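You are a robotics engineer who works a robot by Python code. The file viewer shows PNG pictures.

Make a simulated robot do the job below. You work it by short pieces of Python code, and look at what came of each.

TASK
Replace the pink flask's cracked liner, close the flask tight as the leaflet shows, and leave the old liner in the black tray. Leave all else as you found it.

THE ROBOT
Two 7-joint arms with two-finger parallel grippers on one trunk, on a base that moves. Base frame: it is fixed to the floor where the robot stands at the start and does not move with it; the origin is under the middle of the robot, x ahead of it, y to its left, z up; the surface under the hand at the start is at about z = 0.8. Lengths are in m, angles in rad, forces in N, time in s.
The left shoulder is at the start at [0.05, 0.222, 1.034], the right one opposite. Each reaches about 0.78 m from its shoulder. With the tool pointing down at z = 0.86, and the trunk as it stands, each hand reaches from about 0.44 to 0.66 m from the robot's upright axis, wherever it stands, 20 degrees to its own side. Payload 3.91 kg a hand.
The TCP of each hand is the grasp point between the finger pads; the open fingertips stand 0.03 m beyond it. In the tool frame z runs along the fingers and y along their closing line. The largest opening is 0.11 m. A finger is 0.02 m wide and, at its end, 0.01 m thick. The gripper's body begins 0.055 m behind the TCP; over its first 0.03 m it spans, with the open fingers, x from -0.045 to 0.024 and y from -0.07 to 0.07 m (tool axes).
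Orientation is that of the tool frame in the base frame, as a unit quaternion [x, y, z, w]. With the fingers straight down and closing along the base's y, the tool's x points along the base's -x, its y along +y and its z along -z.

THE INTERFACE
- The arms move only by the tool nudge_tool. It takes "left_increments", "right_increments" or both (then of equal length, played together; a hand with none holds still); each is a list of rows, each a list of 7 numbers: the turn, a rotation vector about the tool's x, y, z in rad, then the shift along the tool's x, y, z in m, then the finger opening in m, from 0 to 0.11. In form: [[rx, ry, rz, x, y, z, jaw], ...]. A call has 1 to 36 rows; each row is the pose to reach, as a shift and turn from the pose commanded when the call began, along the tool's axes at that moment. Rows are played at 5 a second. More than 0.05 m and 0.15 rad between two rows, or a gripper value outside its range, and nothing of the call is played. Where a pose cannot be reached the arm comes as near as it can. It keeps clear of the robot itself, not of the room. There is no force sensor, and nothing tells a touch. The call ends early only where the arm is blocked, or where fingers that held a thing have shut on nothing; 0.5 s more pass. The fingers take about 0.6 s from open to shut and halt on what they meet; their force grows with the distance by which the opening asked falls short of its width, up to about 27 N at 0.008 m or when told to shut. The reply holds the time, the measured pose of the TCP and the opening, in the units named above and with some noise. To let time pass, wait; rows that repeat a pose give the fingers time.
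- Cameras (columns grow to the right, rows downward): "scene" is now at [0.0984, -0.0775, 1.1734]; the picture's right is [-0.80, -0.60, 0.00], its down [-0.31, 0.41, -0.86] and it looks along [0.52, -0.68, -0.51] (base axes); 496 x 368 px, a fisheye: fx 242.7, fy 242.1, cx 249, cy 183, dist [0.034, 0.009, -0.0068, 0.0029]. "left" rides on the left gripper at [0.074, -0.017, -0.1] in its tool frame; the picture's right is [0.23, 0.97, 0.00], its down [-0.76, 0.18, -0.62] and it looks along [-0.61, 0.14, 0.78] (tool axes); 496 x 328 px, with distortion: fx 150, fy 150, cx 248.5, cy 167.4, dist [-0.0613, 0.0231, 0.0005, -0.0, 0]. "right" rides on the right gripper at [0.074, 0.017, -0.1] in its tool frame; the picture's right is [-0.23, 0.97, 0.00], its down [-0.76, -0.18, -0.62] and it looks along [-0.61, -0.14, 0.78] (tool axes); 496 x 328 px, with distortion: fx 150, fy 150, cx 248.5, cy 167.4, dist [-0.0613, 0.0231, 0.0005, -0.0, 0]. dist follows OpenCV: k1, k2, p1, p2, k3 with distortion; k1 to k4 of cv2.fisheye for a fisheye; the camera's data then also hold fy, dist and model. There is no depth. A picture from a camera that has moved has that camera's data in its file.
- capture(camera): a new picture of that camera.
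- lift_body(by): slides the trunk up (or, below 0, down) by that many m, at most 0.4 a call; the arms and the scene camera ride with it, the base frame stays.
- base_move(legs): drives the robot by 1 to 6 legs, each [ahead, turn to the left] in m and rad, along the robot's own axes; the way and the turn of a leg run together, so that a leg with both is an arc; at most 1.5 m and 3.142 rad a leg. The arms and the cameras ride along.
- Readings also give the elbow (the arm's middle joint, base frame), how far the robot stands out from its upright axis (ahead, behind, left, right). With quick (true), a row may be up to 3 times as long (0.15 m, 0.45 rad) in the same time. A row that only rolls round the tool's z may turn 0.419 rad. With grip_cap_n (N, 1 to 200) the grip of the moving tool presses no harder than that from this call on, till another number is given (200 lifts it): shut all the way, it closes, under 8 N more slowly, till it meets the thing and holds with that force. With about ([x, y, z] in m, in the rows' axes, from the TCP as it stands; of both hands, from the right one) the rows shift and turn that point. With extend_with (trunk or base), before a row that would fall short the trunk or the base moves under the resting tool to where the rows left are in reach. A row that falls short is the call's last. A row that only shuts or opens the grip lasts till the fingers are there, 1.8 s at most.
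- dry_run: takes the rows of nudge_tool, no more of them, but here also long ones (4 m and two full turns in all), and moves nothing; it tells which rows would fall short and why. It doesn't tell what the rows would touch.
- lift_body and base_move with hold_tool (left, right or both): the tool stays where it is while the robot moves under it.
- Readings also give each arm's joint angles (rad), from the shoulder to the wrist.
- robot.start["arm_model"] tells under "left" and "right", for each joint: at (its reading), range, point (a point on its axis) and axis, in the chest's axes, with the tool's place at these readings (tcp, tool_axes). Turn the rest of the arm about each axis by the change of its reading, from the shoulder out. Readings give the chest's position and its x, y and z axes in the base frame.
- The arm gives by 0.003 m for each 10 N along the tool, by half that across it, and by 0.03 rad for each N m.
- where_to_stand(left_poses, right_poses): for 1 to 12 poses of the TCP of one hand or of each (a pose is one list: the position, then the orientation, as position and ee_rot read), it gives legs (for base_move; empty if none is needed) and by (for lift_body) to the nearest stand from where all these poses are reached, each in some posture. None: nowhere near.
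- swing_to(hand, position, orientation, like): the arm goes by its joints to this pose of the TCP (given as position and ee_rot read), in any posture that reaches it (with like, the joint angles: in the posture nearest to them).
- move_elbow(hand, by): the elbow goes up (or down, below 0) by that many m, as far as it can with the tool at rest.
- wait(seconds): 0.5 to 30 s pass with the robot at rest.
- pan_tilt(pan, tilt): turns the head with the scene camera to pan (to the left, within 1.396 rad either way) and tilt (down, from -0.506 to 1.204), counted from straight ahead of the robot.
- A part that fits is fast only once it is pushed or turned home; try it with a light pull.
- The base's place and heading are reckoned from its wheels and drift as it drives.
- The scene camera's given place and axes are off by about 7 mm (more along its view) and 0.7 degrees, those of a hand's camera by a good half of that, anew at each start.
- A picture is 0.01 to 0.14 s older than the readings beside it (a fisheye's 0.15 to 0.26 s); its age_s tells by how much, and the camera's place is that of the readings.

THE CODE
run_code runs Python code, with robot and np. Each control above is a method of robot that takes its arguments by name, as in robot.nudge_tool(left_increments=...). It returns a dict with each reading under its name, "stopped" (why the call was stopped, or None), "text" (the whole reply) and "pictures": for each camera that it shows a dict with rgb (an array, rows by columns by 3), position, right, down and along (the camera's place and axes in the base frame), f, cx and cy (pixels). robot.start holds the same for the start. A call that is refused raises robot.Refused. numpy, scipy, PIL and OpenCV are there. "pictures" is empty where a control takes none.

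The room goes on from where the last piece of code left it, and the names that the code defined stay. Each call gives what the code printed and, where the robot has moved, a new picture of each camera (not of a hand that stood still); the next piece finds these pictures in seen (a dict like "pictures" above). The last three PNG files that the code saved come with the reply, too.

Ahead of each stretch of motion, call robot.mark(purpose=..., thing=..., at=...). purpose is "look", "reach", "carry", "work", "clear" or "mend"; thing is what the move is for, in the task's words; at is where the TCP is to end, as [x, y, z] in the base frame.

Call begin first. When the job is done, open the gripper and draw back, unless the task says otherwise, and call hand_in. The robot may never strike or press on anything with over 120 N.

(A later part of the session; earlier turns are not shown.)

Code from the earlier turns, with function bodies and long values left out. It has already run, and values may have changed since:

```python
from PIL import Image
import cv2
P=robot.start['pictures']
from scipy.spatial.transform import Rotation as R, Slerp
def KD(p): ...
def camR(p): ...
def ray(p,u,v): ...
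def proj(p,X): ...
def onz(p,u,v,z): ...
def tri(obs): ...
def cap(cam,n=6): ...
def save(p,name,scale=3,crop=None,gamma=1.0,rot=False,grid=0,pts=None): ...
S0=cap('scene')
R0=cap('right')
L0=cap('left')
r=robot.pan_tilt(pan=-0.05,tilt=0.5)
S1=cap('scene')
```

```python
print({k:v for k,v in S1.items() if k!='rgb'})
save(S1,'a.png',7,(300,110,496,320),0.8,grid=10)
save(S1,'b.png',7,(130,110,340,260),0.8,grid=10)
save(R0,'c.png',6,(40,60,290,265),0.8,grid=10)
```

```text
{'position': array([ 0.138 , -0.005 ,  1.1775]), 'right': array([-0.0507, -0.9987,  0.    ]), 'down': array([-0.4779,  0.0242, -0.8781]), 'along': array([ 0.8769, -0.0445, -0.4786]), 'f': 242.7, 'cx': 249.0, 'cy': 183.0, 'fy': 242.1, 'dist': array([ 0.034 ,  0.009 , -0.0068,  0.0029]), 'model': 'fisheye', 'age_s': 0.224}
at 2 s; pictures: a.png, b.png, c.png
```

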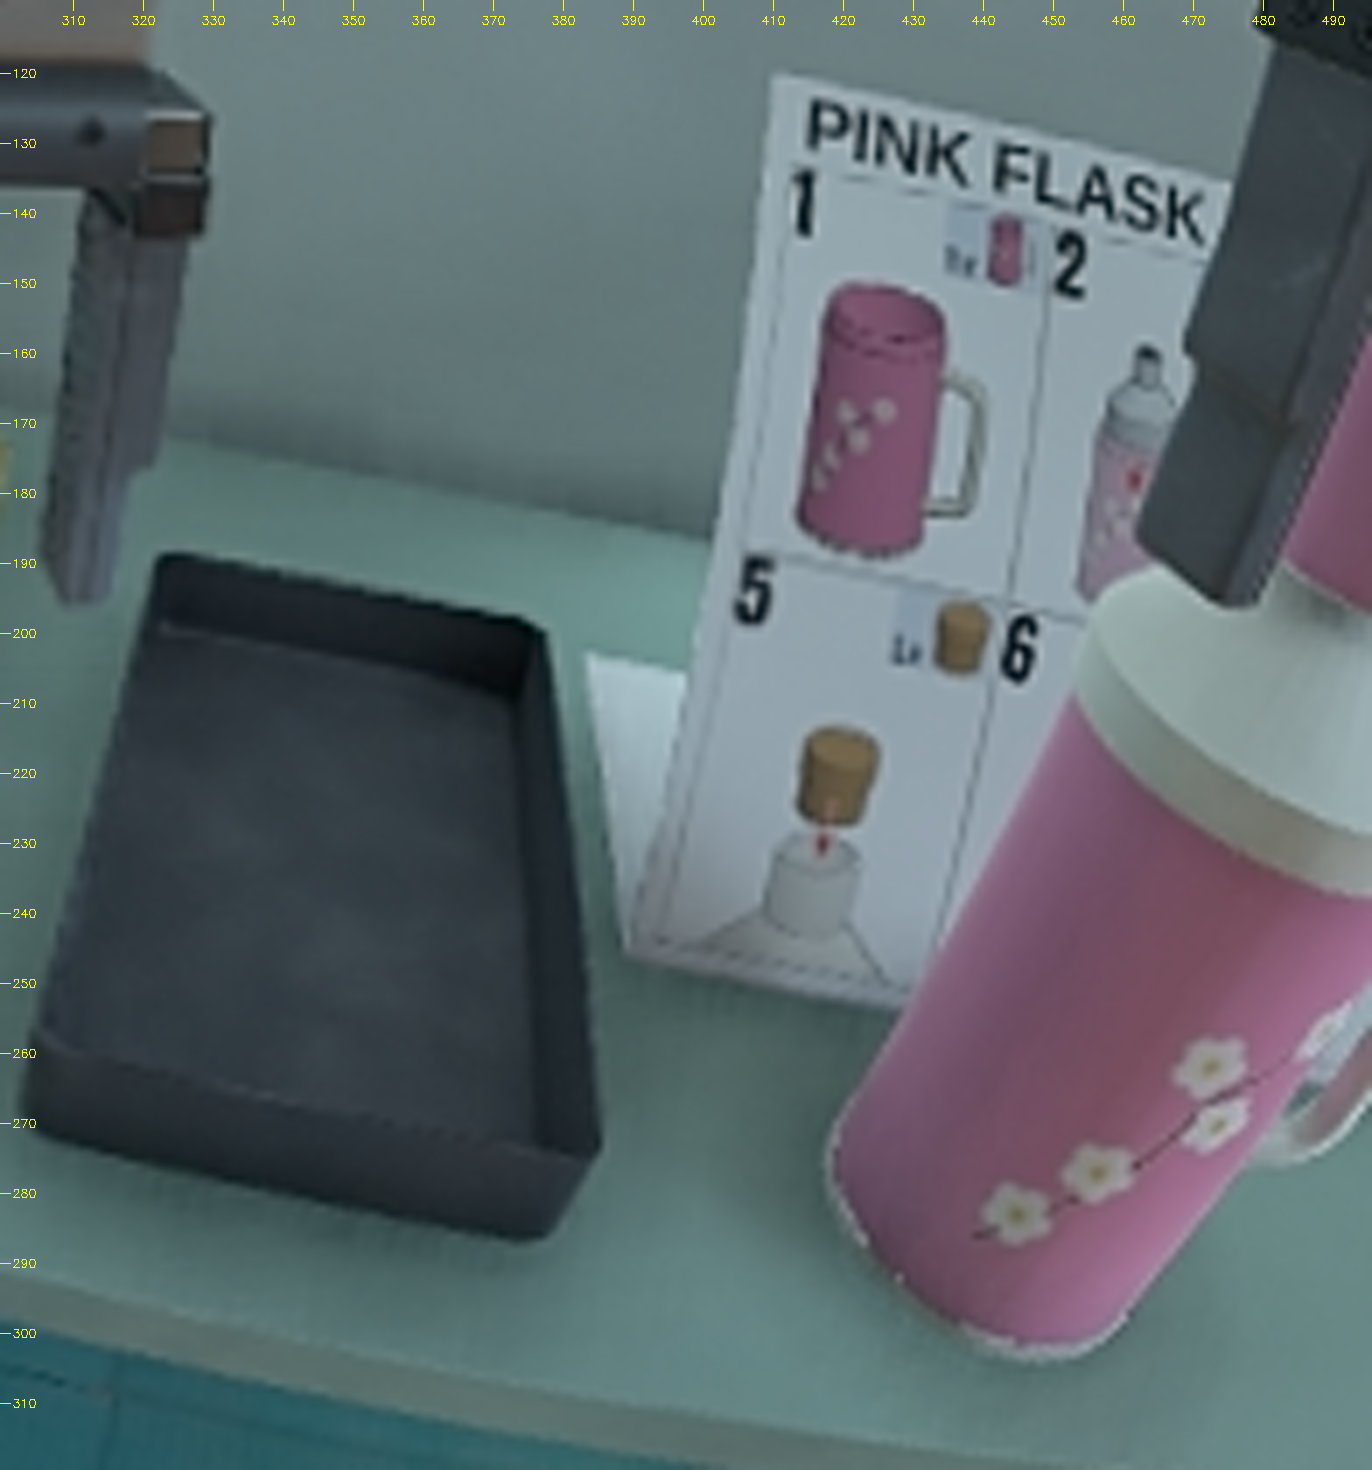

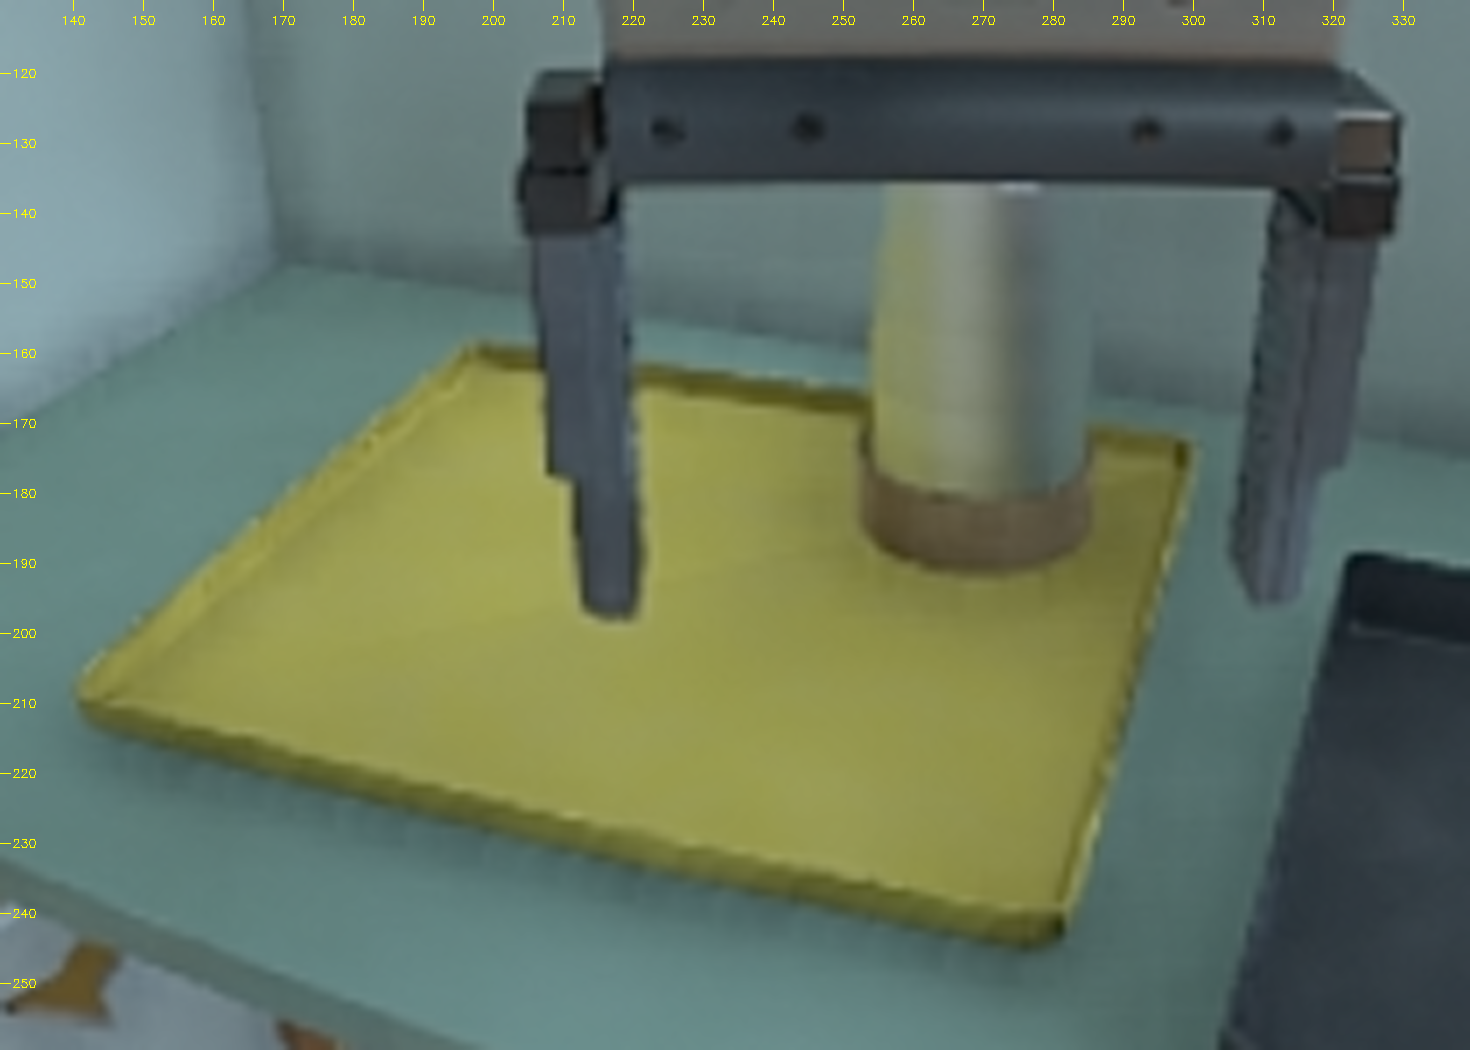

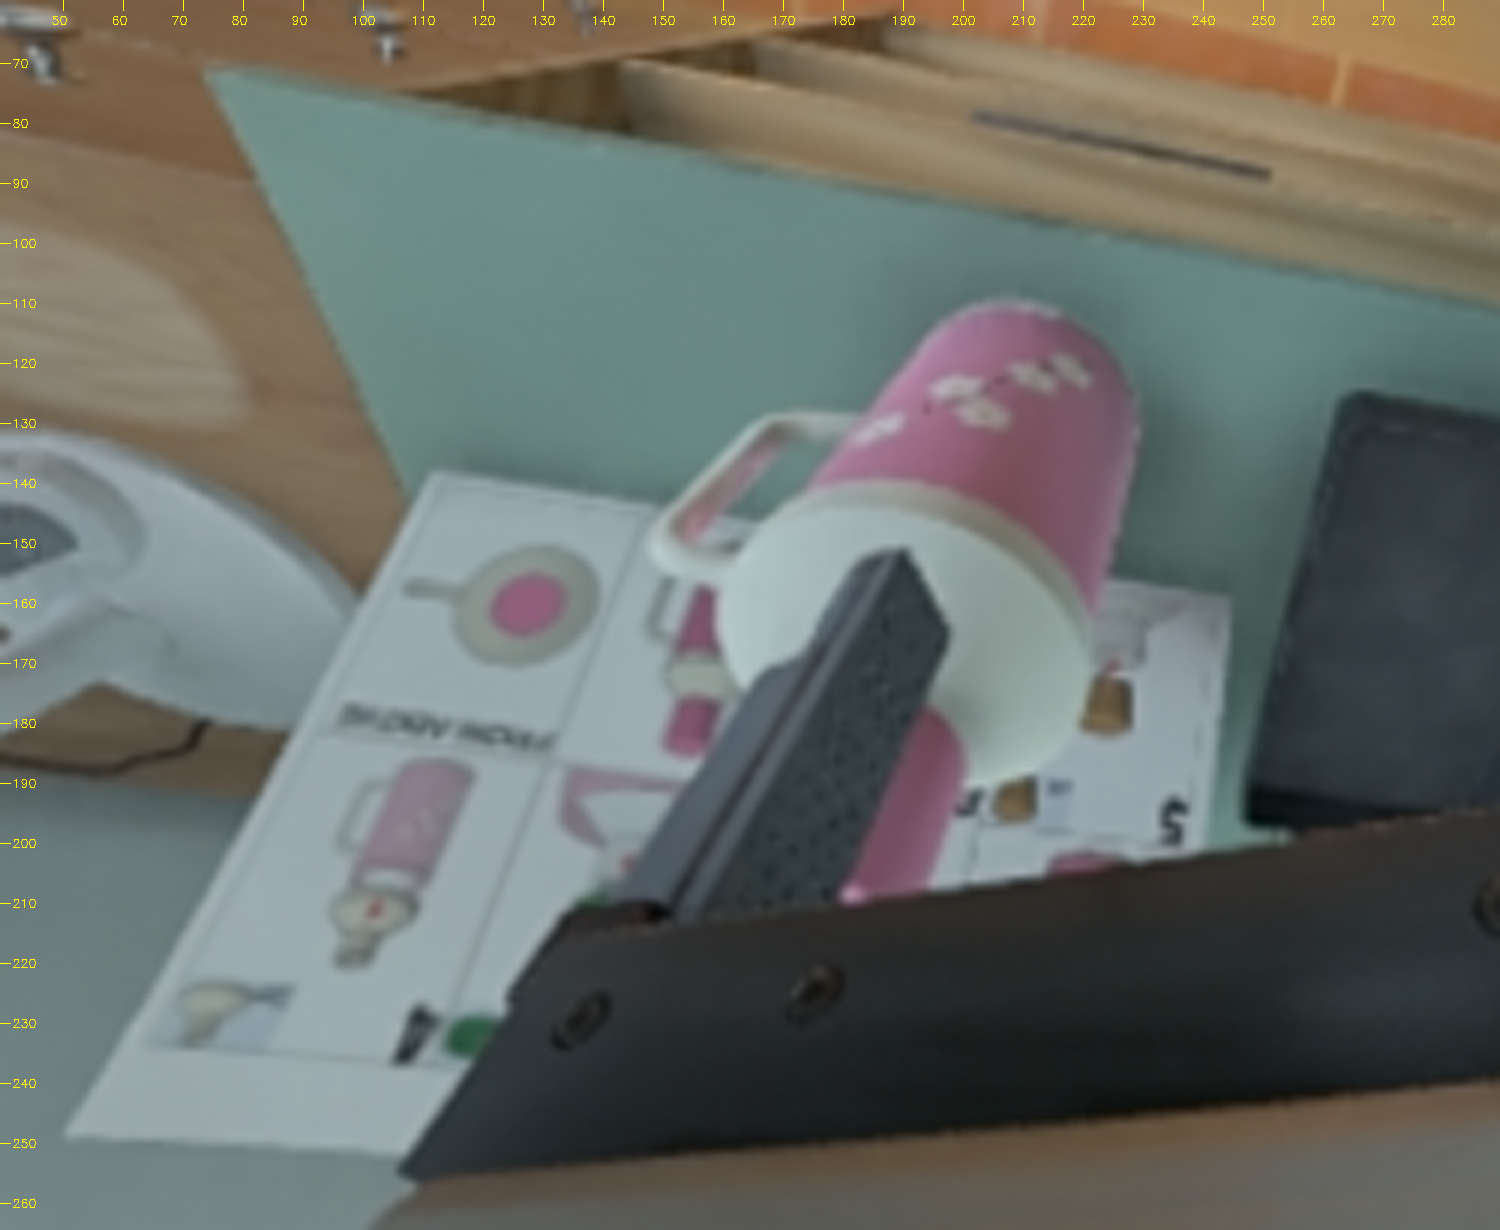

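```python
from scipy.optimize import least_squares
def cp(X,Y,x0=0,y0=0,s=3): return (x0+(X+.5)/s-.5,y0+(Y+.5)/s-.5)
def pose(r,h): return np.array(r[h+'_position'],float),R.from_quat(r[h+'_ee_rot'])
CAL={'scene':np.zeros(6),'left':np.zeros(6),'right':np.zeros(6)}
def corr(p,cam,cal=None):
    c=(cal or CAL)[cam]; q=dict(p); Rm=camR(p); q['position']=p['position']+Rm@c[:3]
    Rn=Rm@R.from_rotvec(c[3:]).as_matrix(); q['right'],q['down'],q['along']=Rn.T; return q
IM={'S0':(S0,'scene'),'S1':(S1,'scene'),'R0':(R0,'right'),'L0':(L0,'left')}
OBS=[]
def add(im,d,x0,y0,s):
    for k,(X,Y) in d.items(): OBS.append((im,k,np.array(cp(X,Y,x0,y0,s))))
add('S0',dict(bl=(287,996),fb=(166,751),tl=(96,166),tr=(1050,78),br=(1207,723),f1=(698,1043),f2=(741,974),f3=(779,845),f4=(819,886),a5=(409,823),a4=(984,272),dot=(1051,613),a2=(560,391),ci=(451,590)),150,70,7)
add('S0',dict(tc=(1103,601),yfr=(276,783),ybr=(263,558)),0,0,3)
add('S1',dict(bl=(626,957),fb=(585,652),tl=(773,72),f1=(1016,1213),f2=(1096,1173),f3=(1210,1066),f4=(1216,1124),a5=(822,843),a2=(1134,479),ci=(961,637)),300,110,7)
add('S1',dict(yfr=(1065,910),ybr=(1188,440)),130,110,7)
add('S1',dict(tcl=(229,624)),0,0,3)
add('R0',dict(bl=(1229,596),br=(432,469),tr=(63,1136),f1=(1071,371),f2=(1034,376),f3=(982,416),f4=(956,388),a5=(1112,666),a4=(375,910),dot=(527,604),ci=(1015,799),tc=(205,73)),40,60,6)
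add('L0',dict(bl=(611,619),fb=(570,958),a5=(237,583),yfr=(1293,846)),0,0,6)
add('L0',dict(tcl=(1117,621)),0,0,3)
TOBS=[] # image, hand pose, tool point name/coords, px
Lp=pose(robot.start,'left');Rp=pose(robot.start,'right')
def addt(im,hp,l,x0,y0,s):
    for k,(X,Y) in l: TOBS.append((im,hp,k,np.array(cp(X,Y,x0,y0,s))))
addt('S1',Lp,[(3,(667,131)),(2,(808,128)),(1,(1147,129)),(0,(1281,132)),((.01,.06,.03),(610,618)),((.01,-.06,.03),(1272,605))],130,110,7)
addt('L0',Lp,[(0,(375,588)),(1,(553,615)),(2,(934,668)),(3,(1062,686)),((.01,.055,.03),(912,447)),((-.01,.055,.03),(884,489)),((.01,-.055,.03),(556,368))],0,0,3)
addt('R0',Rp,[(0,(410,690)),(1,(527,676)),(2,(875,633)),(3,(1041,609)),((.01,.055,.03),(910,385))],0,0,3)
addt('R0',Rp,[((.01,-.055,.03),(905,549)),((-.01,-.055,.03),(951,632))],40,60,6)
addt('S0',Rp,[(3,(662,127)),(2,(706,127)),(1,(800,130)),(0,(829,131))],0,0,3)
addt('S0',Rp,[((-.01,-.055,.03),(750,294)),((.01,-.055,.03),(820,308)),((-.01,.065,.03),(270,472)),((.01,.055,.03),(402,485))],150,70,7)
TABLE=['bl','fb','br','tc','tcl']
def BA(verbose=True):
    names=sorted({k for _,k,_ in OBS})
    X0={k:tri([(corr(*IM[i]),*uv) for i,kk,uv in OBS if kk==k])[0] for k in names}
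    x0=np.r_[CAL['scene'],CAL['left'],CAL['right'],0.024,0.025,0.045,-0.065,0,0.82,np.concatenate([X0[k] for k in names])]
    def un(x):
        cal={'scene':x[:6],'left':x[6:12],'right':x[12:18]}; s=x[18:23]
        scr=[np.array([s[0],y+s[4],s[3]]) for y in (-s[2],-s[1],s[1],s[2])]
        return cal,scr,x[23],{k:x[24+3*i:27+3*i] for i,k in enumerate(names)}
    def f(x):
        cal,scr,zt,X=un(x); C={i:corr(p,c,cal) for i,(p,c) in IM.items()}; res=[]
        for i,k,uv in OBS: res+=list((proj(C[i],X[k])[0]-uv)/0.5)
        for i,hp,k,uv in TOBS:
            t=scr[k] if isinstance(k,int) else np.array(k)
            res+=list((proj(C[i],hp[0]+hp[1].apply(t))[0]-uv)/(0.7 if isinstance(k,int) else 1.2))
        res+=list(x[:6]/[.006,.006,.009,.012,.012,.012])+list(x[6:18]/np.tile([.004]*3+[.007]*3,2))
        res+=[(X[k][2]-zt)/0.0015 for k in TABLE if k in X]+[x[22]/0.001]
        return np.array(res)
    s=least_squares(f,x0,loss='soft_l1',x_scale=0.01); cal,scr,zt,X=un(s.x)
    cov=np.linalg.inv(s.jac.T@s.jac)
    if verbose:
        print('cost',s.cost,len(s.fun),'zt',zt,'+-',cov[23,23]**.5,'screw',s.x[18:23]); print(cal)
        for j,o in enumerate(OBS+TOBS):
            if np.abs(s.fun[2*j:2*j+2]).max()>1.5: print('res',o[0],o[-2],s.fun[2*j:2*j+2])
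    return cal,scr,zt,X
cal,SCR,ZT,XP=BA(); CAL=cal
for k,v in XP.items(): print(k,v)
```

```text
cost 21.25430994527592 174 zt 0.7966775563050009 +- 0.002559589423636769 screw [ 0.0241  0.0251  0.0457 -0.0638  0.0001]
{'scene': array([ 0.006 ,  0.0039,  0.001 , -0.0186, -0.0115, -0.0086]), 'left': array([ 0.0056,  0.0002,  0.0029,  0.002 , -0.0038, -0.0027]), 'right': array([ 0.003 , -0.0032, -0.0016, -0.0008, -0.001 , -0.0027])}
res S1 yfr [-0.5906  3.6739]
res L0 (0.01, 0.055, 0.03) [-1.9879 -0.8589]
res S0 1 [-1.6078 -0.4895]
a2 [ 0.5114 -0.5355  0.9644]
a4 [ 0.4279 -0.7109  0.9903]
a5 [ 0.4805 -0.4141  0.8449]
bl [ 0.4869 -0.3537  0.7969]
br [ 0.3101 -0.7401  0.797 ]
ci [ 0.502  -0.4634  0.91  ]
dot [ 0.3673 -0.6803  0.8587]
f1 [ 0.3231 -0.3784  0.8487]
f2 [ 0.3137 -0.3857  0.8735]
f3 [ 0.3087 -0.3948  0.9151]
f4 [ 0.303  -0.4072  0.897 ]
fb [ 0.6648 -0.4337  0.7968]
tc [ 0.1438 -0.6871  0.7961]
tcl [0.6644 0.5006 0.7965]
tl [ 0.6336 -0.4222  1.0613]
tr [ 0.4433 -0.7915  1.065 ]
ybr [ 0.8766 -0.2148  0.7913]
yfr [ 0.5193 -0.0962  0.8077]
at 2 s; pictures: none, as the robot has not moved
```

```python
def C_(n): return corr(*IM[n])
def circ(c,z,r,n=360):
    t=np.linspace(0,2*np.pi,n,endpoint=False); return np.c_[c[0]+r*np.cos(t),c[1]+r*np.sin(t),np.full(n,z)]
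def dcirc(p,uv,c,z,r):
    q=proj(p,circ(c,z,r,180)); a=q; b=np.roll(q,-1,0); d=b-a
    t=np.clip(((uv-a)*d).sum(1)/np.maximum((d*d).sum(1),1e-12),0,1); e=a+d*t[:,None]-uv; n=np.linalg.norm(e,axis=1); i=n.argmin()
    return n[i]*np.sign(d[i,0]*e[i,1]-d[i,1]*e[i,0])
def dsil(p,uv,c,r):
    d=ray(p,*uv); h=np.linalg.norm(d[:2]); w=np.array(c[:2])-p['position'][:2]
    dist=abs(w[0]*d[1]-w[1]*d[0])/h; L=np.linalg.norm(w)/h
    return (dist-r)/L*p['f']
def fitrev(obs,init,fixed={},verbose=True):
    # obs: (pic, uv, zname or None, rname)
    ks=list(init)
    def f(x):
        v=dict(zip(ks,x)); v.update(fixed); c=(v['x'],v['y'])
        return np.array([dcirc(p,np.array(uv),c,v[z],v[r]) if z else dsil(p,uv,c,v[r]) for p,uv,z,r in obs])
    s=least_squares(f,[init[k] for k in ks],x_scale=0.01,loss='soft_l1',f_scale=0.7)
    v=dict(zip(ks,s.x))
    if verbose: print({k:round(float(a),4) for k,a in v.items()},'res',np.round(s.fun,1))
    return v
def O(p,crop,l): return [(p,cp(X,Y,*crop),z,r) for z,r,pts in l for X,Y in pts]
obs=O(C_('S0'),(150,70,7),[(None,'rb',[(506,640),(522,900),(530,1040),(901,630),(885,890),(875,1040)]),('z0','rb',[(705,1161),(560,1118),(850,1113)]),
 ('z1','rs',[(705,665),(560,645),(850,642)]),('z2','rs',[(705,607),(489,525),(920,520),(560,584),(850,582)]),(None,'rc',[(593,190),(605,385),(821,360)]),('z4','rc',[(700,187),(700,140),(591,166)]),('z3','rc',[(712,423)])])
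obs+=O(C_('S1'),(300,110,7),[(None,'rb',[(1060,715),(900,1015),(1150,1287),(1250,1150)]),('z0','rb',[(1040,1361),(826,1170),(900,1285)]),('z1','rs',[(1200,822),(1340,893)])])
obs+=O(C_('R0'),(40,60,6),[(None,'rb',[(880,393),(820,470),(1130,480),(1107,590)]),('z0','rb',[(1010,297),(1120,360)]),('z2','rs',[(880,503),(716,610),(1092,670),(1040,765)]),('z1','rs',[(890,480)]),(None,'rc',[(960,800),(932,885)]),('z3','rc',[(940,714)])])
obs+=O(C_('L0'),(0,0,6),[(None,'rb',[(20,262),(220,293)]),('z0','rb',[(358,215),(330,282),(310,90)])])
FL=fitrev(obs,dict(x=.36,y=-.43,rb=.055,rs=.057,rc=.027,z1=.99,z2=1.0,z3=1.05,z4=1.1,z0=0.8))
s0,s1,r0,l0=[C_(n) for n in ['S0','S1','R0','L0']]
print('handle top',tri([(s0,*cp(975,580,150,70,7)),(r0,*cp(662,545,40,60,6))]))
print('handle bot',tri([(s0,*cp(950,865,150,70,7)),(r0,*cp(780,424,40,60,6))]))
for n,(X,Y,z) in dict(FLb=(25,1130,.797),FRb=(545,1243,.797)).items(): print(n,onz(s1,*cp(X,Y,300,110,7),z))
print('tray FR top',tri([(s1,*cp(598,1158,300,110,7)),(s0,*cp(578,722)),(l0,*cp(675,322,0,0,6))]))
for n,(X,Y) in dict(FL=(32,1040),FR=(600,1160),BL=(160,550),BR=(543,622)).items(): print(n,onz(s1,*cp(X,Y,300,110,7),.837))
for n,(X,Y) in dict(FL=(76,695),FR=(1067,912),BL=(473,341),BR=(1192,438)).items(): print('y',n,onz(s1,*cp(X,Y,130,110,7),.81))
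obs=O(s1,(130,110,7),[('z0','rr',[(977,574),(880,553),(1075,553)]),('z1','rr',[(977,494)]),(None,'rr',[(858,480),(1097,480)]),(None,'rl',[(872,400),(875,300),(1090,400)])])
NL=fitrev(obs,dict(x=.8,y=-.1,rr=.05,rl=.045,z1=.83),dict(z0=.80))
```

```text
{'x': 0.3557, 'y': -0.4226, 'rb': 0.0563, 'rs': 0.0588, 'rc': 0.0291, 'z1': 0.9741, 'z2': 0.9899, 'z3': 1.0272, 'z4': 1.0874, 'z0': 0.8001} res [-0.2 -0.1  0.2 -0.4  0.   0.3  0.5 -0.4 -0.5 -0.  -0.5 -0.1  0.   0.  -0.1  0.3  0.6 -0.4 -1.5  0.7 -0.3 -0.3  0.1 -0.1 -0.9 -0.4  0.2 -0.5 -0.4
  0.2  1.8  0.6 -0.1 -0.1 -0.5 -0.   0.3 -0.3  0.1 -0.6  0.4 -0.7  0.4  0.2  0.3  0.3  0.2  0.   0.3 -0.5 -0.6  1. ]
handle top (array([ 0.3134, -0.5052,  0.9525]), [array([0.3, 0. ]), array([0.3, 0.2])])
handle bot (array([ 0.3194, -0.5175,  0.8373]), [array([0.2, 0. ]), array([0.2, 0.1])])
FLb [ 0.4411 -0.1301  0.797 ]
FRb [ 0.3794 -0.2704  0.797 ]
tray FR top (array([ 0.3795, -0.2719,  0.8343]), [array([-0.2, -0.1]), array([ 0.4, -0.5]), array([ 0.8, -0.1])])
FL [ 0.4397 -0.1257  0.837 ]
FR [ 0.3764 -0.2705  0.837 ]
BL [ 0.6917 -0.236   0.837 ]
BR [ 0.6304 -0.3803  0.837 ]
y FL [0.6437 0.2621 0.81  ]
y FR [ 0.5217 -0.0976  0.81  ]
y BL [0.9695 0.1532 0.81  ]
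y BR [ 0.8426 -0.2073  0.81  ]
{'x': 0.79, 'y': -0.0976, 'rr': 0.0526, 'rl': 0.0465, 'z1': 0.8395} res [ 0.4 -0.5  0.  -0.  -0.1 -0.   0.1 -0.2  0.1]
at 2 s; pictures: none, as the robot has not moved
```

```python
ZT=0.799
TH=-0.413
na=np.array([np.cos(TH),np.sin(TH),0]);nb=np.array([-np.sin(TH),np.cos(TH),0]);ez=np.array([0,0,1.])
def T(a,b,z): return a*na+b*nb+z*ez
def Ti(p): return np.array([p[0]*na[0]+p[1]*na[1],p[0]*nb[0]+p[1]*nb[1],p[2] if len(p)>2 else 0])
print('wheel2',tri([(r0,*cp(1035,70)),(l0,*cp(918,75))]))
print('wheel1',tri([(r0,*cp(860,125)),(l0,*cp(722,12))]))
for uv in [(1035,70),(860,125),(775,25)]: print(onz(r0,*cp(*uv),0.08))
print('cab foot',Ti(onz(r0,*cp(570,188),0)),Ti(onz(r0,*cp(1085,303),0)),Ti(onz(l0,*cp(925,378),0)))
AM=robot.start['arm_model']
def fk(h,q):
    m=AM[h]; Rm=np.eye(3); t=np.zeros(3); pts=[]
    for i in range(7):
        p=Rm@np.array(m['point'][i])+t; ax=Rm@np.array(m['axis'][i]); pts.append(p)
        Q=R.from_rotvec(ax/np.linalg.norm(ax)*(q[i]-m['at'][i])).as_matrix(); Rm=Q@Rm; t=Q@(t-p)+p
    return Rm@np.array(m['tcp'])+t, Rm@np.array(m['tool_axes']).T, pts
def ik(h,p,Rm,q0,w=0.003):
    lo,hi=np.array(AM[h]['range']).T
    def f(q):
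        a,b,_=fk(h,q); return np.r_[a-p,0.2*R.from_matrix(b@Rm.T).as_rotvec(),w*(q-q0)]
    s=least_squares(f,np.clip(q0,lo+.021,hi-.021),bounds=(lo+.02,hi-.02)); return s.x,np.linalg.norm(s.fun[:6])
def ori(yaw,pitch=np.pi/2,flip=False):
    # tool z points along heading yaw, pitched down; camera (tool x) on the upper/far side, flip: on the lower/near side
    z=np.array([np.cos(yaw)*np.cos(pitch),np.sin(yaw)*np.cos(pitch),-np.sin(pitch)])
    x=np.array([np.cos(yaw)*np.sin(pitch),np.sin(yaw)*np.sin(pitch),np.cos(pitch)])*(-1 if flip else 1)
    return R.from_matrix(np.c_[x,np.cross(z,x),z])
def down(yaw): return ori(yaw,np.pi/2,True)
print(down(0).as_quat())
def tochest(st,p,Rr):
    Q=R.from_euler('z',-st[2]); return Q.apply(p-np.array([st[0],st[1],st[3]])),(Q*Rr).as_matrix()
F=np.array([FL['x'],FL['y'],0])
qL=np.array(robot.start['left_joint angles']);qR=np.array(robot.start['right_joint angles'])
for st in [(0.075,-0.075,-0.78,1.21)]:
    for n,p,Rr in [('cup',F+ez*1.07,down(-0.8)),('cup',F+ez*1.07,down(-1.8)),('cup',F+ez*1.07,down(-2.8)),('up',F+ez*1.25,down(-1.3)),('new',T(.763,.228,1.05),down(-.5)),('newup',T(.763,.228,1.11),down(-.5)),('rest',T(.57,.2,.84),down(-.5)),('rest',T(.57,.4,.84),down(-.5))]:
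        q,e=ik('left',*tochest(st,p,Rr),qL); print(n,q,round(e,4),fk('left',q)[2][3])
    for q0 in [qR,np.array([0,.3,0,1.6,0,0,0]),np.array([0,.3,0,1.6,-1.5,0,0])]:
        q,e=ik('right',*tochest(st,T(.485,-.342,.895),ori(TH,0.25)),q0); print('handleB',q,round(e,4),fk('right',q)[2][3])
        q,e=ik('right',*tochest(st,T(.495,-.35,.92),ori(TH+np.pi/2,0.6)),q0); print('handleA',q,round(e,4),fk('right',q)[2][3])
        q,e=ik('right',*tochest(st,T(.495,-.35,.92),ori(TH+np.pi/2,0.7,True)),q0); print('handleAf',q,round(e,4),fk('right',q)[2][3])
        q,e=ik('right',*tochest(st,T(.485,-.342,.91),ori(TH,0.4,True)),q0); print('handleBf',q,round(e,4),fk('right',q)[2][3])
```

```text
wheel2 (array([0.1991, 0.1317, 0.3779]), [array([ 0.2, -0.3]), array([-0.2,  0.2])])
wheel1 (array([ 0.206 , -0.1135,  0.4103]), [array([-0.2,  0.4]), array([ 0.3, -0.4])])
[0.1985 0.2757 0.08  ]
[ 0.2055 -0.0469  0.08  ]
[ 0.033  -0.1832  0.08  ]
cab foot [ 0.4246 -0.5506  0.    ] [0.4272 0.7484 0.    ] [0.4194 0.7417 0.    ]
[-0.  1.  0.  0.]
cup [ 1.6585  0.0638 -1.5192  1.3552 -1.4973  1.6453 -1.8649] 0.0 [0.347  0.2213 0.0272]
cup [ 1.6474  0.0632 -1.5043  1.3556 -1.5112  1.6567 -2.8637] 0.0001 [0.3473 0.2211 0.0242]
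cup [ 2.5416 -0.2551 -2.5456  1.9822 -1.5813  0.1641 -2.982 ] 0.1149 [0.2246 0.1363 0.226 ]
up [ 1.9574 -0.056  -1.3145  1.0171 -1.3446  1.9608 -2.493 ] 0.0001 [0.3223 0.1863 0.1164]
new [ 1.631   0.9537 -1.5647  0.9058 -1.5776  1.6357 -2.9091] 0.0001 [0.2381 0.4533 0.0115]
newup [ 1.7536  0.9167 -1.5605  0.844  -1.5912  1.7607 -2.9352] 0.0001 [0.2436 0.4462 0.0361]
rest [ 1.2814  1.3268 -1.856   1.8148 -1.7997  1.0443 -2.301 ] 0.0001 [ 0.1351  0.5063 -0.0311]
rest [ 1.373   1.6066 -2.0128  1.4875 -1.5214  0.9334 -2.982 ] 0.0045 [ 0.0556  0.5202 -0.0097]
handleB [-0.0265  0.5738 -0.5368  1.9359 -0.3033 -0.3788 -2.3368] 0.0002 [ 0.0604 -0.3752 -0.2559]
handleA [-1.1319  2.5456  0.3804  1.5795  0.218   0.8355 -2.2978] 0.0724 [ 0.2846 -0.3831  0.0896]
handleAf [-1.1319  2.5456  0.348   1.6064 -2.8423 -0.7749 -2.3896] 0.0686 [ 0.2844 -0.3836  0.0893]
handleBf [-1.1319  2.5456  0.1857  1.9374 -1.1272 -0.6622 -2.982 ] 0.0948 [ 0.2832 -0.3862  0.0878]
handleB [ 0.2254  0.7957 -0.9119  1.9359 -0.6653 -0.5274 -1.7153] 0.0002 [ 0.1111 -0.4237 -0.2113]
handleA [ 0.6899  0.2138 -0.0953  1.0578  1.216  -1.9871  1.4907] 0.0002 [ 0.2507 -0.2835 -0.212 ]
handleAf [ 0.6861  0.2553 -0.1852  1.1347  1.2205 -1.9463 -1.6002] 0.0002 [ 0.2482 -0.2938 -0.2111]
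handleBf [-0.0887  0.3338 -0.2844  2.035   0.2409 -0.6677  0.0655] 0.0001 [ 0.044  -0.3144 -0.2836]
handleB [-0.1889  0.131  -0.1339  1.9362 -2.595   0.4515 -0.4519] 0.0001 [ 0.014  -0.2584 -0.2939]
handleA [ 0.7692  0.4426 -0.5463  1.0591 -1.4942  1.741  -1.6138] 0.0002 [ 0.2525 -0.3403 -0.1845]
handleAf [ 0.7902  0.4823 -0.6236  1.1333 -1.5155  1.6945  1.5781] 0.0001 [ 0.2526 -0.3499 -0.1778]
handleBf [-0.0078  0.5251 -0.4528  2.0351  0.0874 -0.6324  0.4121] 0.0002 [ 0.066  -0.3638 -0.2621]
at 2 s; pictures: none, as the robot has not moved
```

```python
robot.mark(purpose='reach',thing='pink flask',at=[0.275,-0.43,1.22])
r=robot.lift_body(by=0.18); print(r['stopped'],r['left_position'],r['right_position'],r['stands out'])
r=robot.base_move(legs=[[0,-0.925],[0.10,0]]); print(r['text'])
r=robot.pan_tilt(pan=0.08,tilt=0.75); print(r['text'])
ST=r
S2=cap('scene');L2=cap('left');R2=cap('right');ST2=r
save(S2,'a.png',3,None,0.8,grid=20);save(L2,'b.png',3,None,0.8,grid=20);save(R2,'c.png',3,None,0.8,grid=20)
```

```text
None [0.4019, -0.0399, 1.2154] [0.2789, -0.2921, 1.2892] [0.446, 0.293, 0.293, 0.538]
clock: 8.2
left_position: [0.2868, -0.4137, 1.2163]
left_ee_rot: [0.426, 0.905, 0.0, 0.0]
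left_width: 0.1103
left_joint angles: [1.901, 0.066, -1.335, 1.361, -1.288, 1.88, -1.763]
left_elbow: [0.4436, -0.1919, 1.3136]
right_position: [0.0158, -0.4788, 1.2901]
right_ee_rot: [0.427, 0.904, 0.0, 0.0]
right_width: 0.1099
right_joint angles: [-0.005, 2.152, 0.684, 1.965, -0.744, 1.847, -2.41]
right_elbow: [-0.2535, -0.4254, 1.3863]
trunk travel left (down, up): [-0.455, 0.027]
robot x, y, heading: [0.0644, -0.0796, -0.882]
stands out: [0.447, 0.293, 0.293, 0.538]
chest position: [0.0639, -0.0786, 1.2135]
chest axes: [[0.6359, -0.7718, -0.0006], [0.7718, 0.6359, 0.0], [0.0004, -0.0004, 1.0]]
head pan, tilt: [-0.051, 0.499]
clock: 9.3
left_position: [0.2869, -0.4137, 1.2166]
left_ee_rot: [0.426, 0.905, 0.0, 0.0]
left_width: 0.1103
left_joint angles: [1.901, 0.066, -1.335, 1.361, -1.288, 1.88, -1.763]
left_elbow: [0.4449, -0.1932, 1.3141]
right_position: [0.0158, -0.4787, 1.2903]
right_ee_rot: [0.427, 0.904, 0.0, 0.0]
right_width: 0.1099
right_joint angles: [-0.007, 2.152, 0.684, 1.965, -0.744, 1.847, -2.41]
right_elbow: [-0.2492, -0.4248, 1.3877]
trunk travel left (down, up): [-0.455, 0.027]
robot x, y, heading: [0.0647, -0.08, -0.882]
stands out: [0.447, 0.293, 0.293, 0.538]
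chest position: [0.0639, -0.0786, 1.2135]
chest axes: [[0.6359, -0.7718, 0.0], [0.7718, 0.6359, 0.0], [0.0, 0.0, 1.0]]
head pan, tilt: [0.08, 0.749]
at 9 s; pictures: scene, right, left, a.png, b.png, c.png
```

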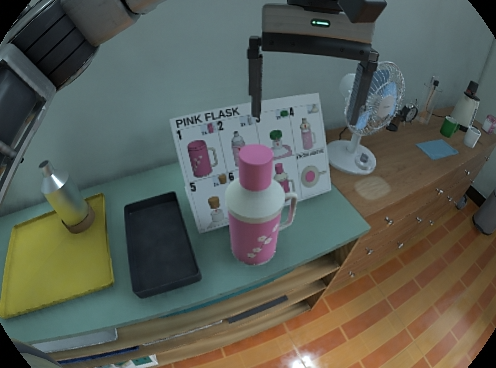

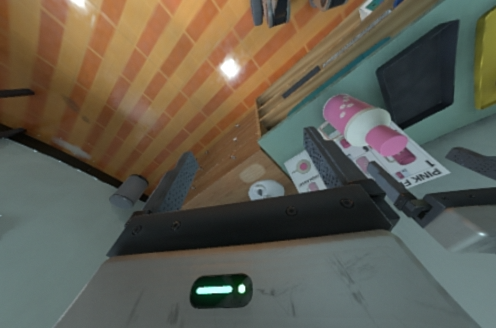

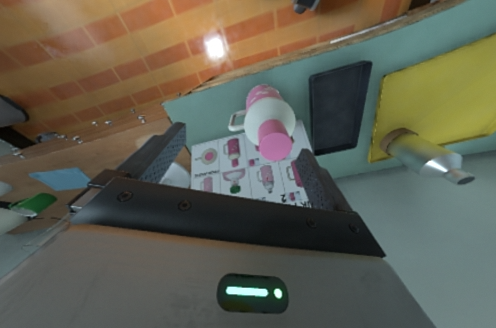

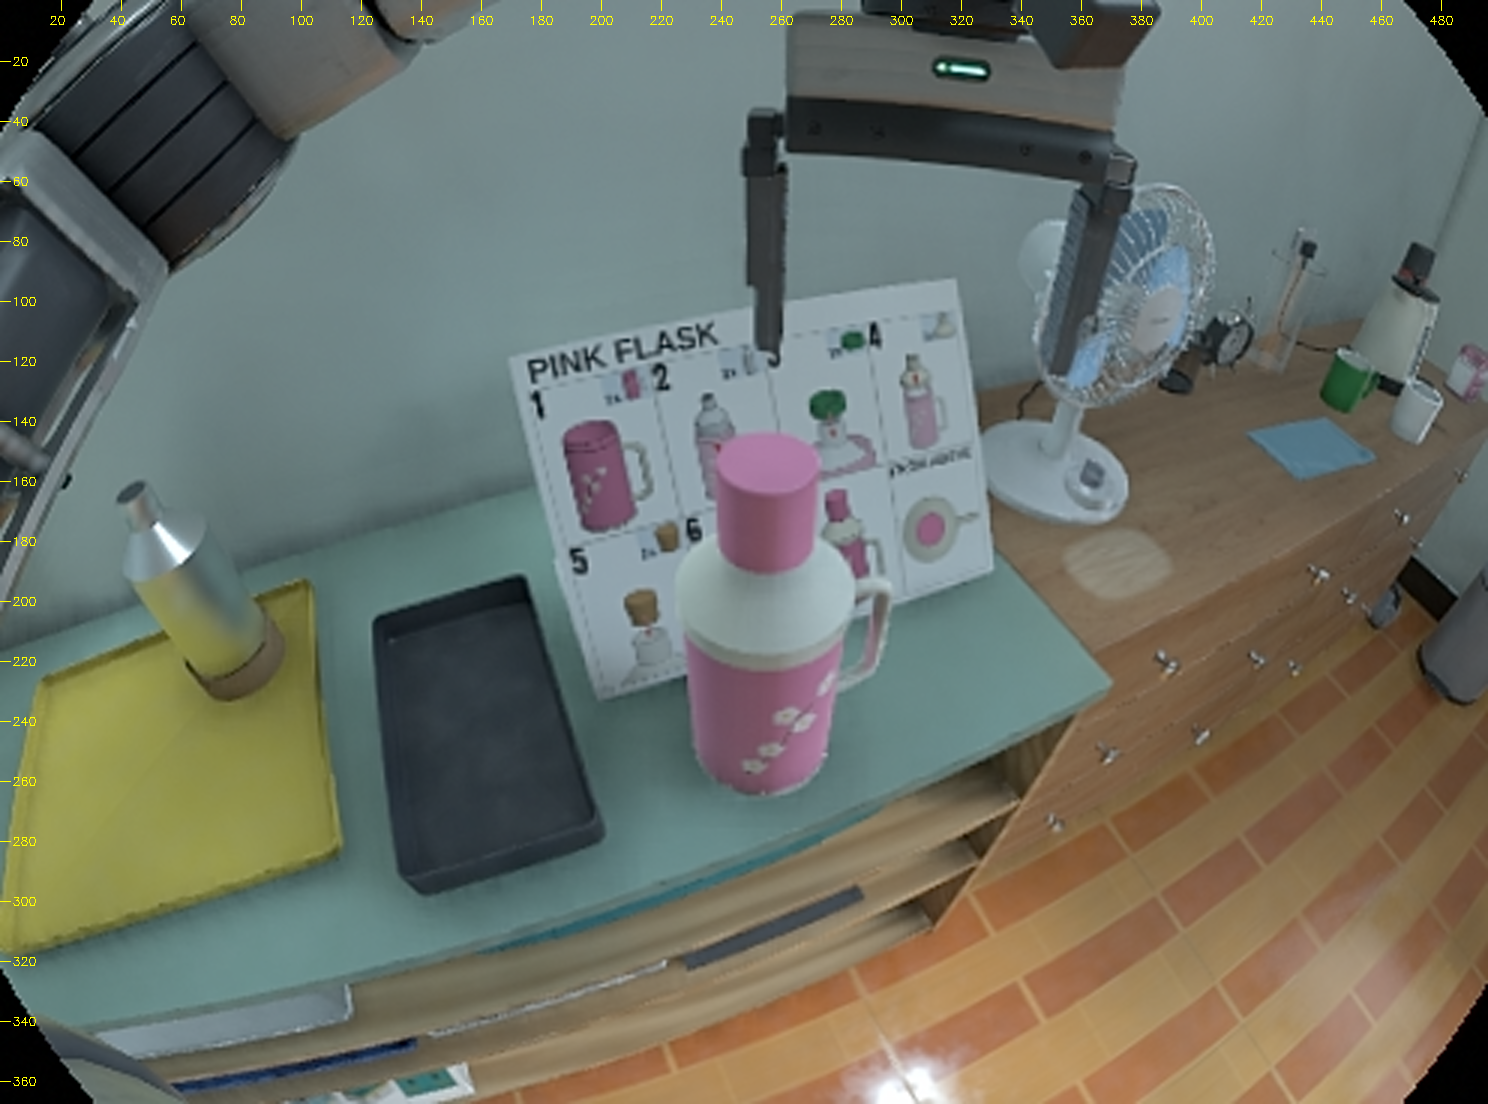

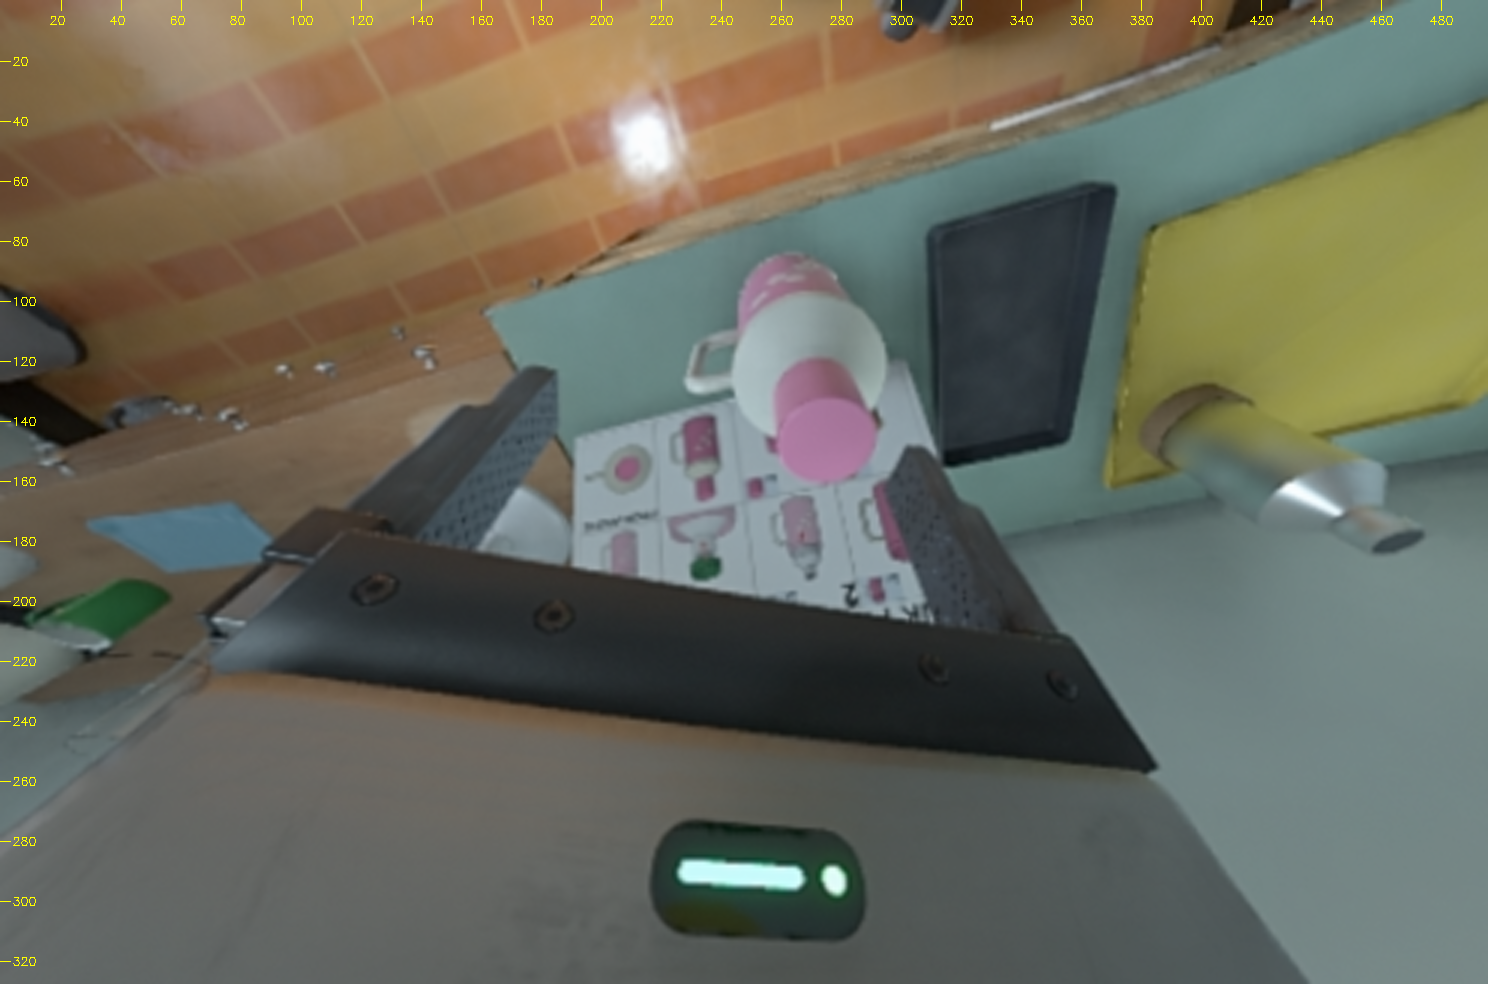

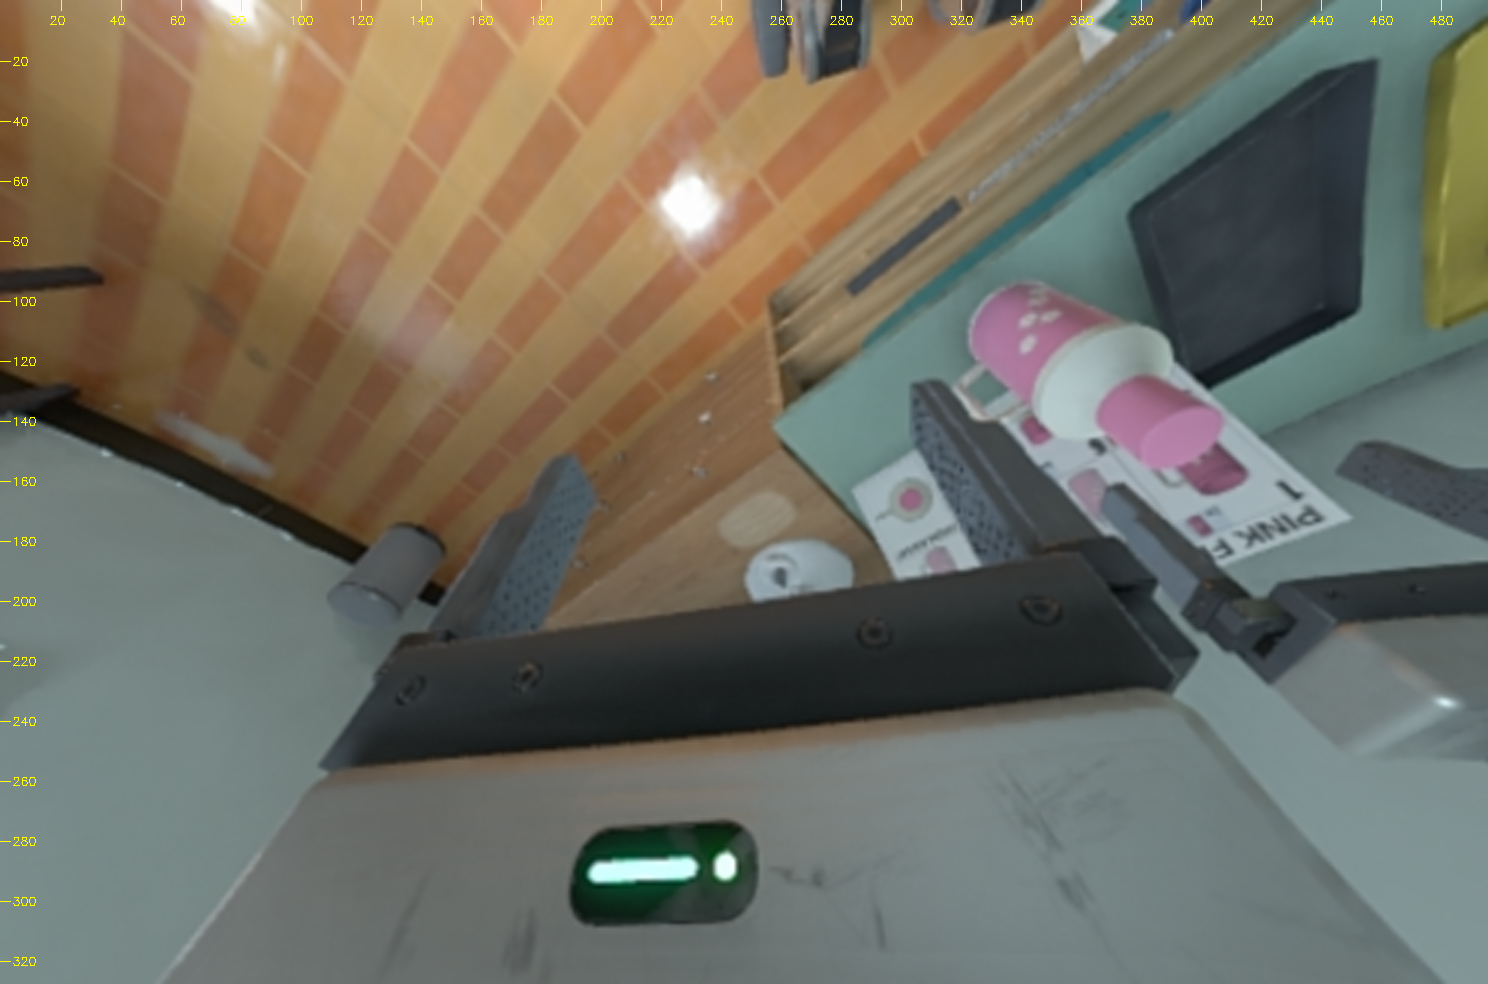

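```python
save(S2,'a.png',8,(165,85,340,270),0.8,grid=10)
save(L2,'b.png',8,(155,70,330,215),0.8,grid=10)
save(R2,'c.png',7,(250,60,460,200),0.8,grid=10)
```

```text
at 9 s; pictures: a.png, b.png, c.png
```

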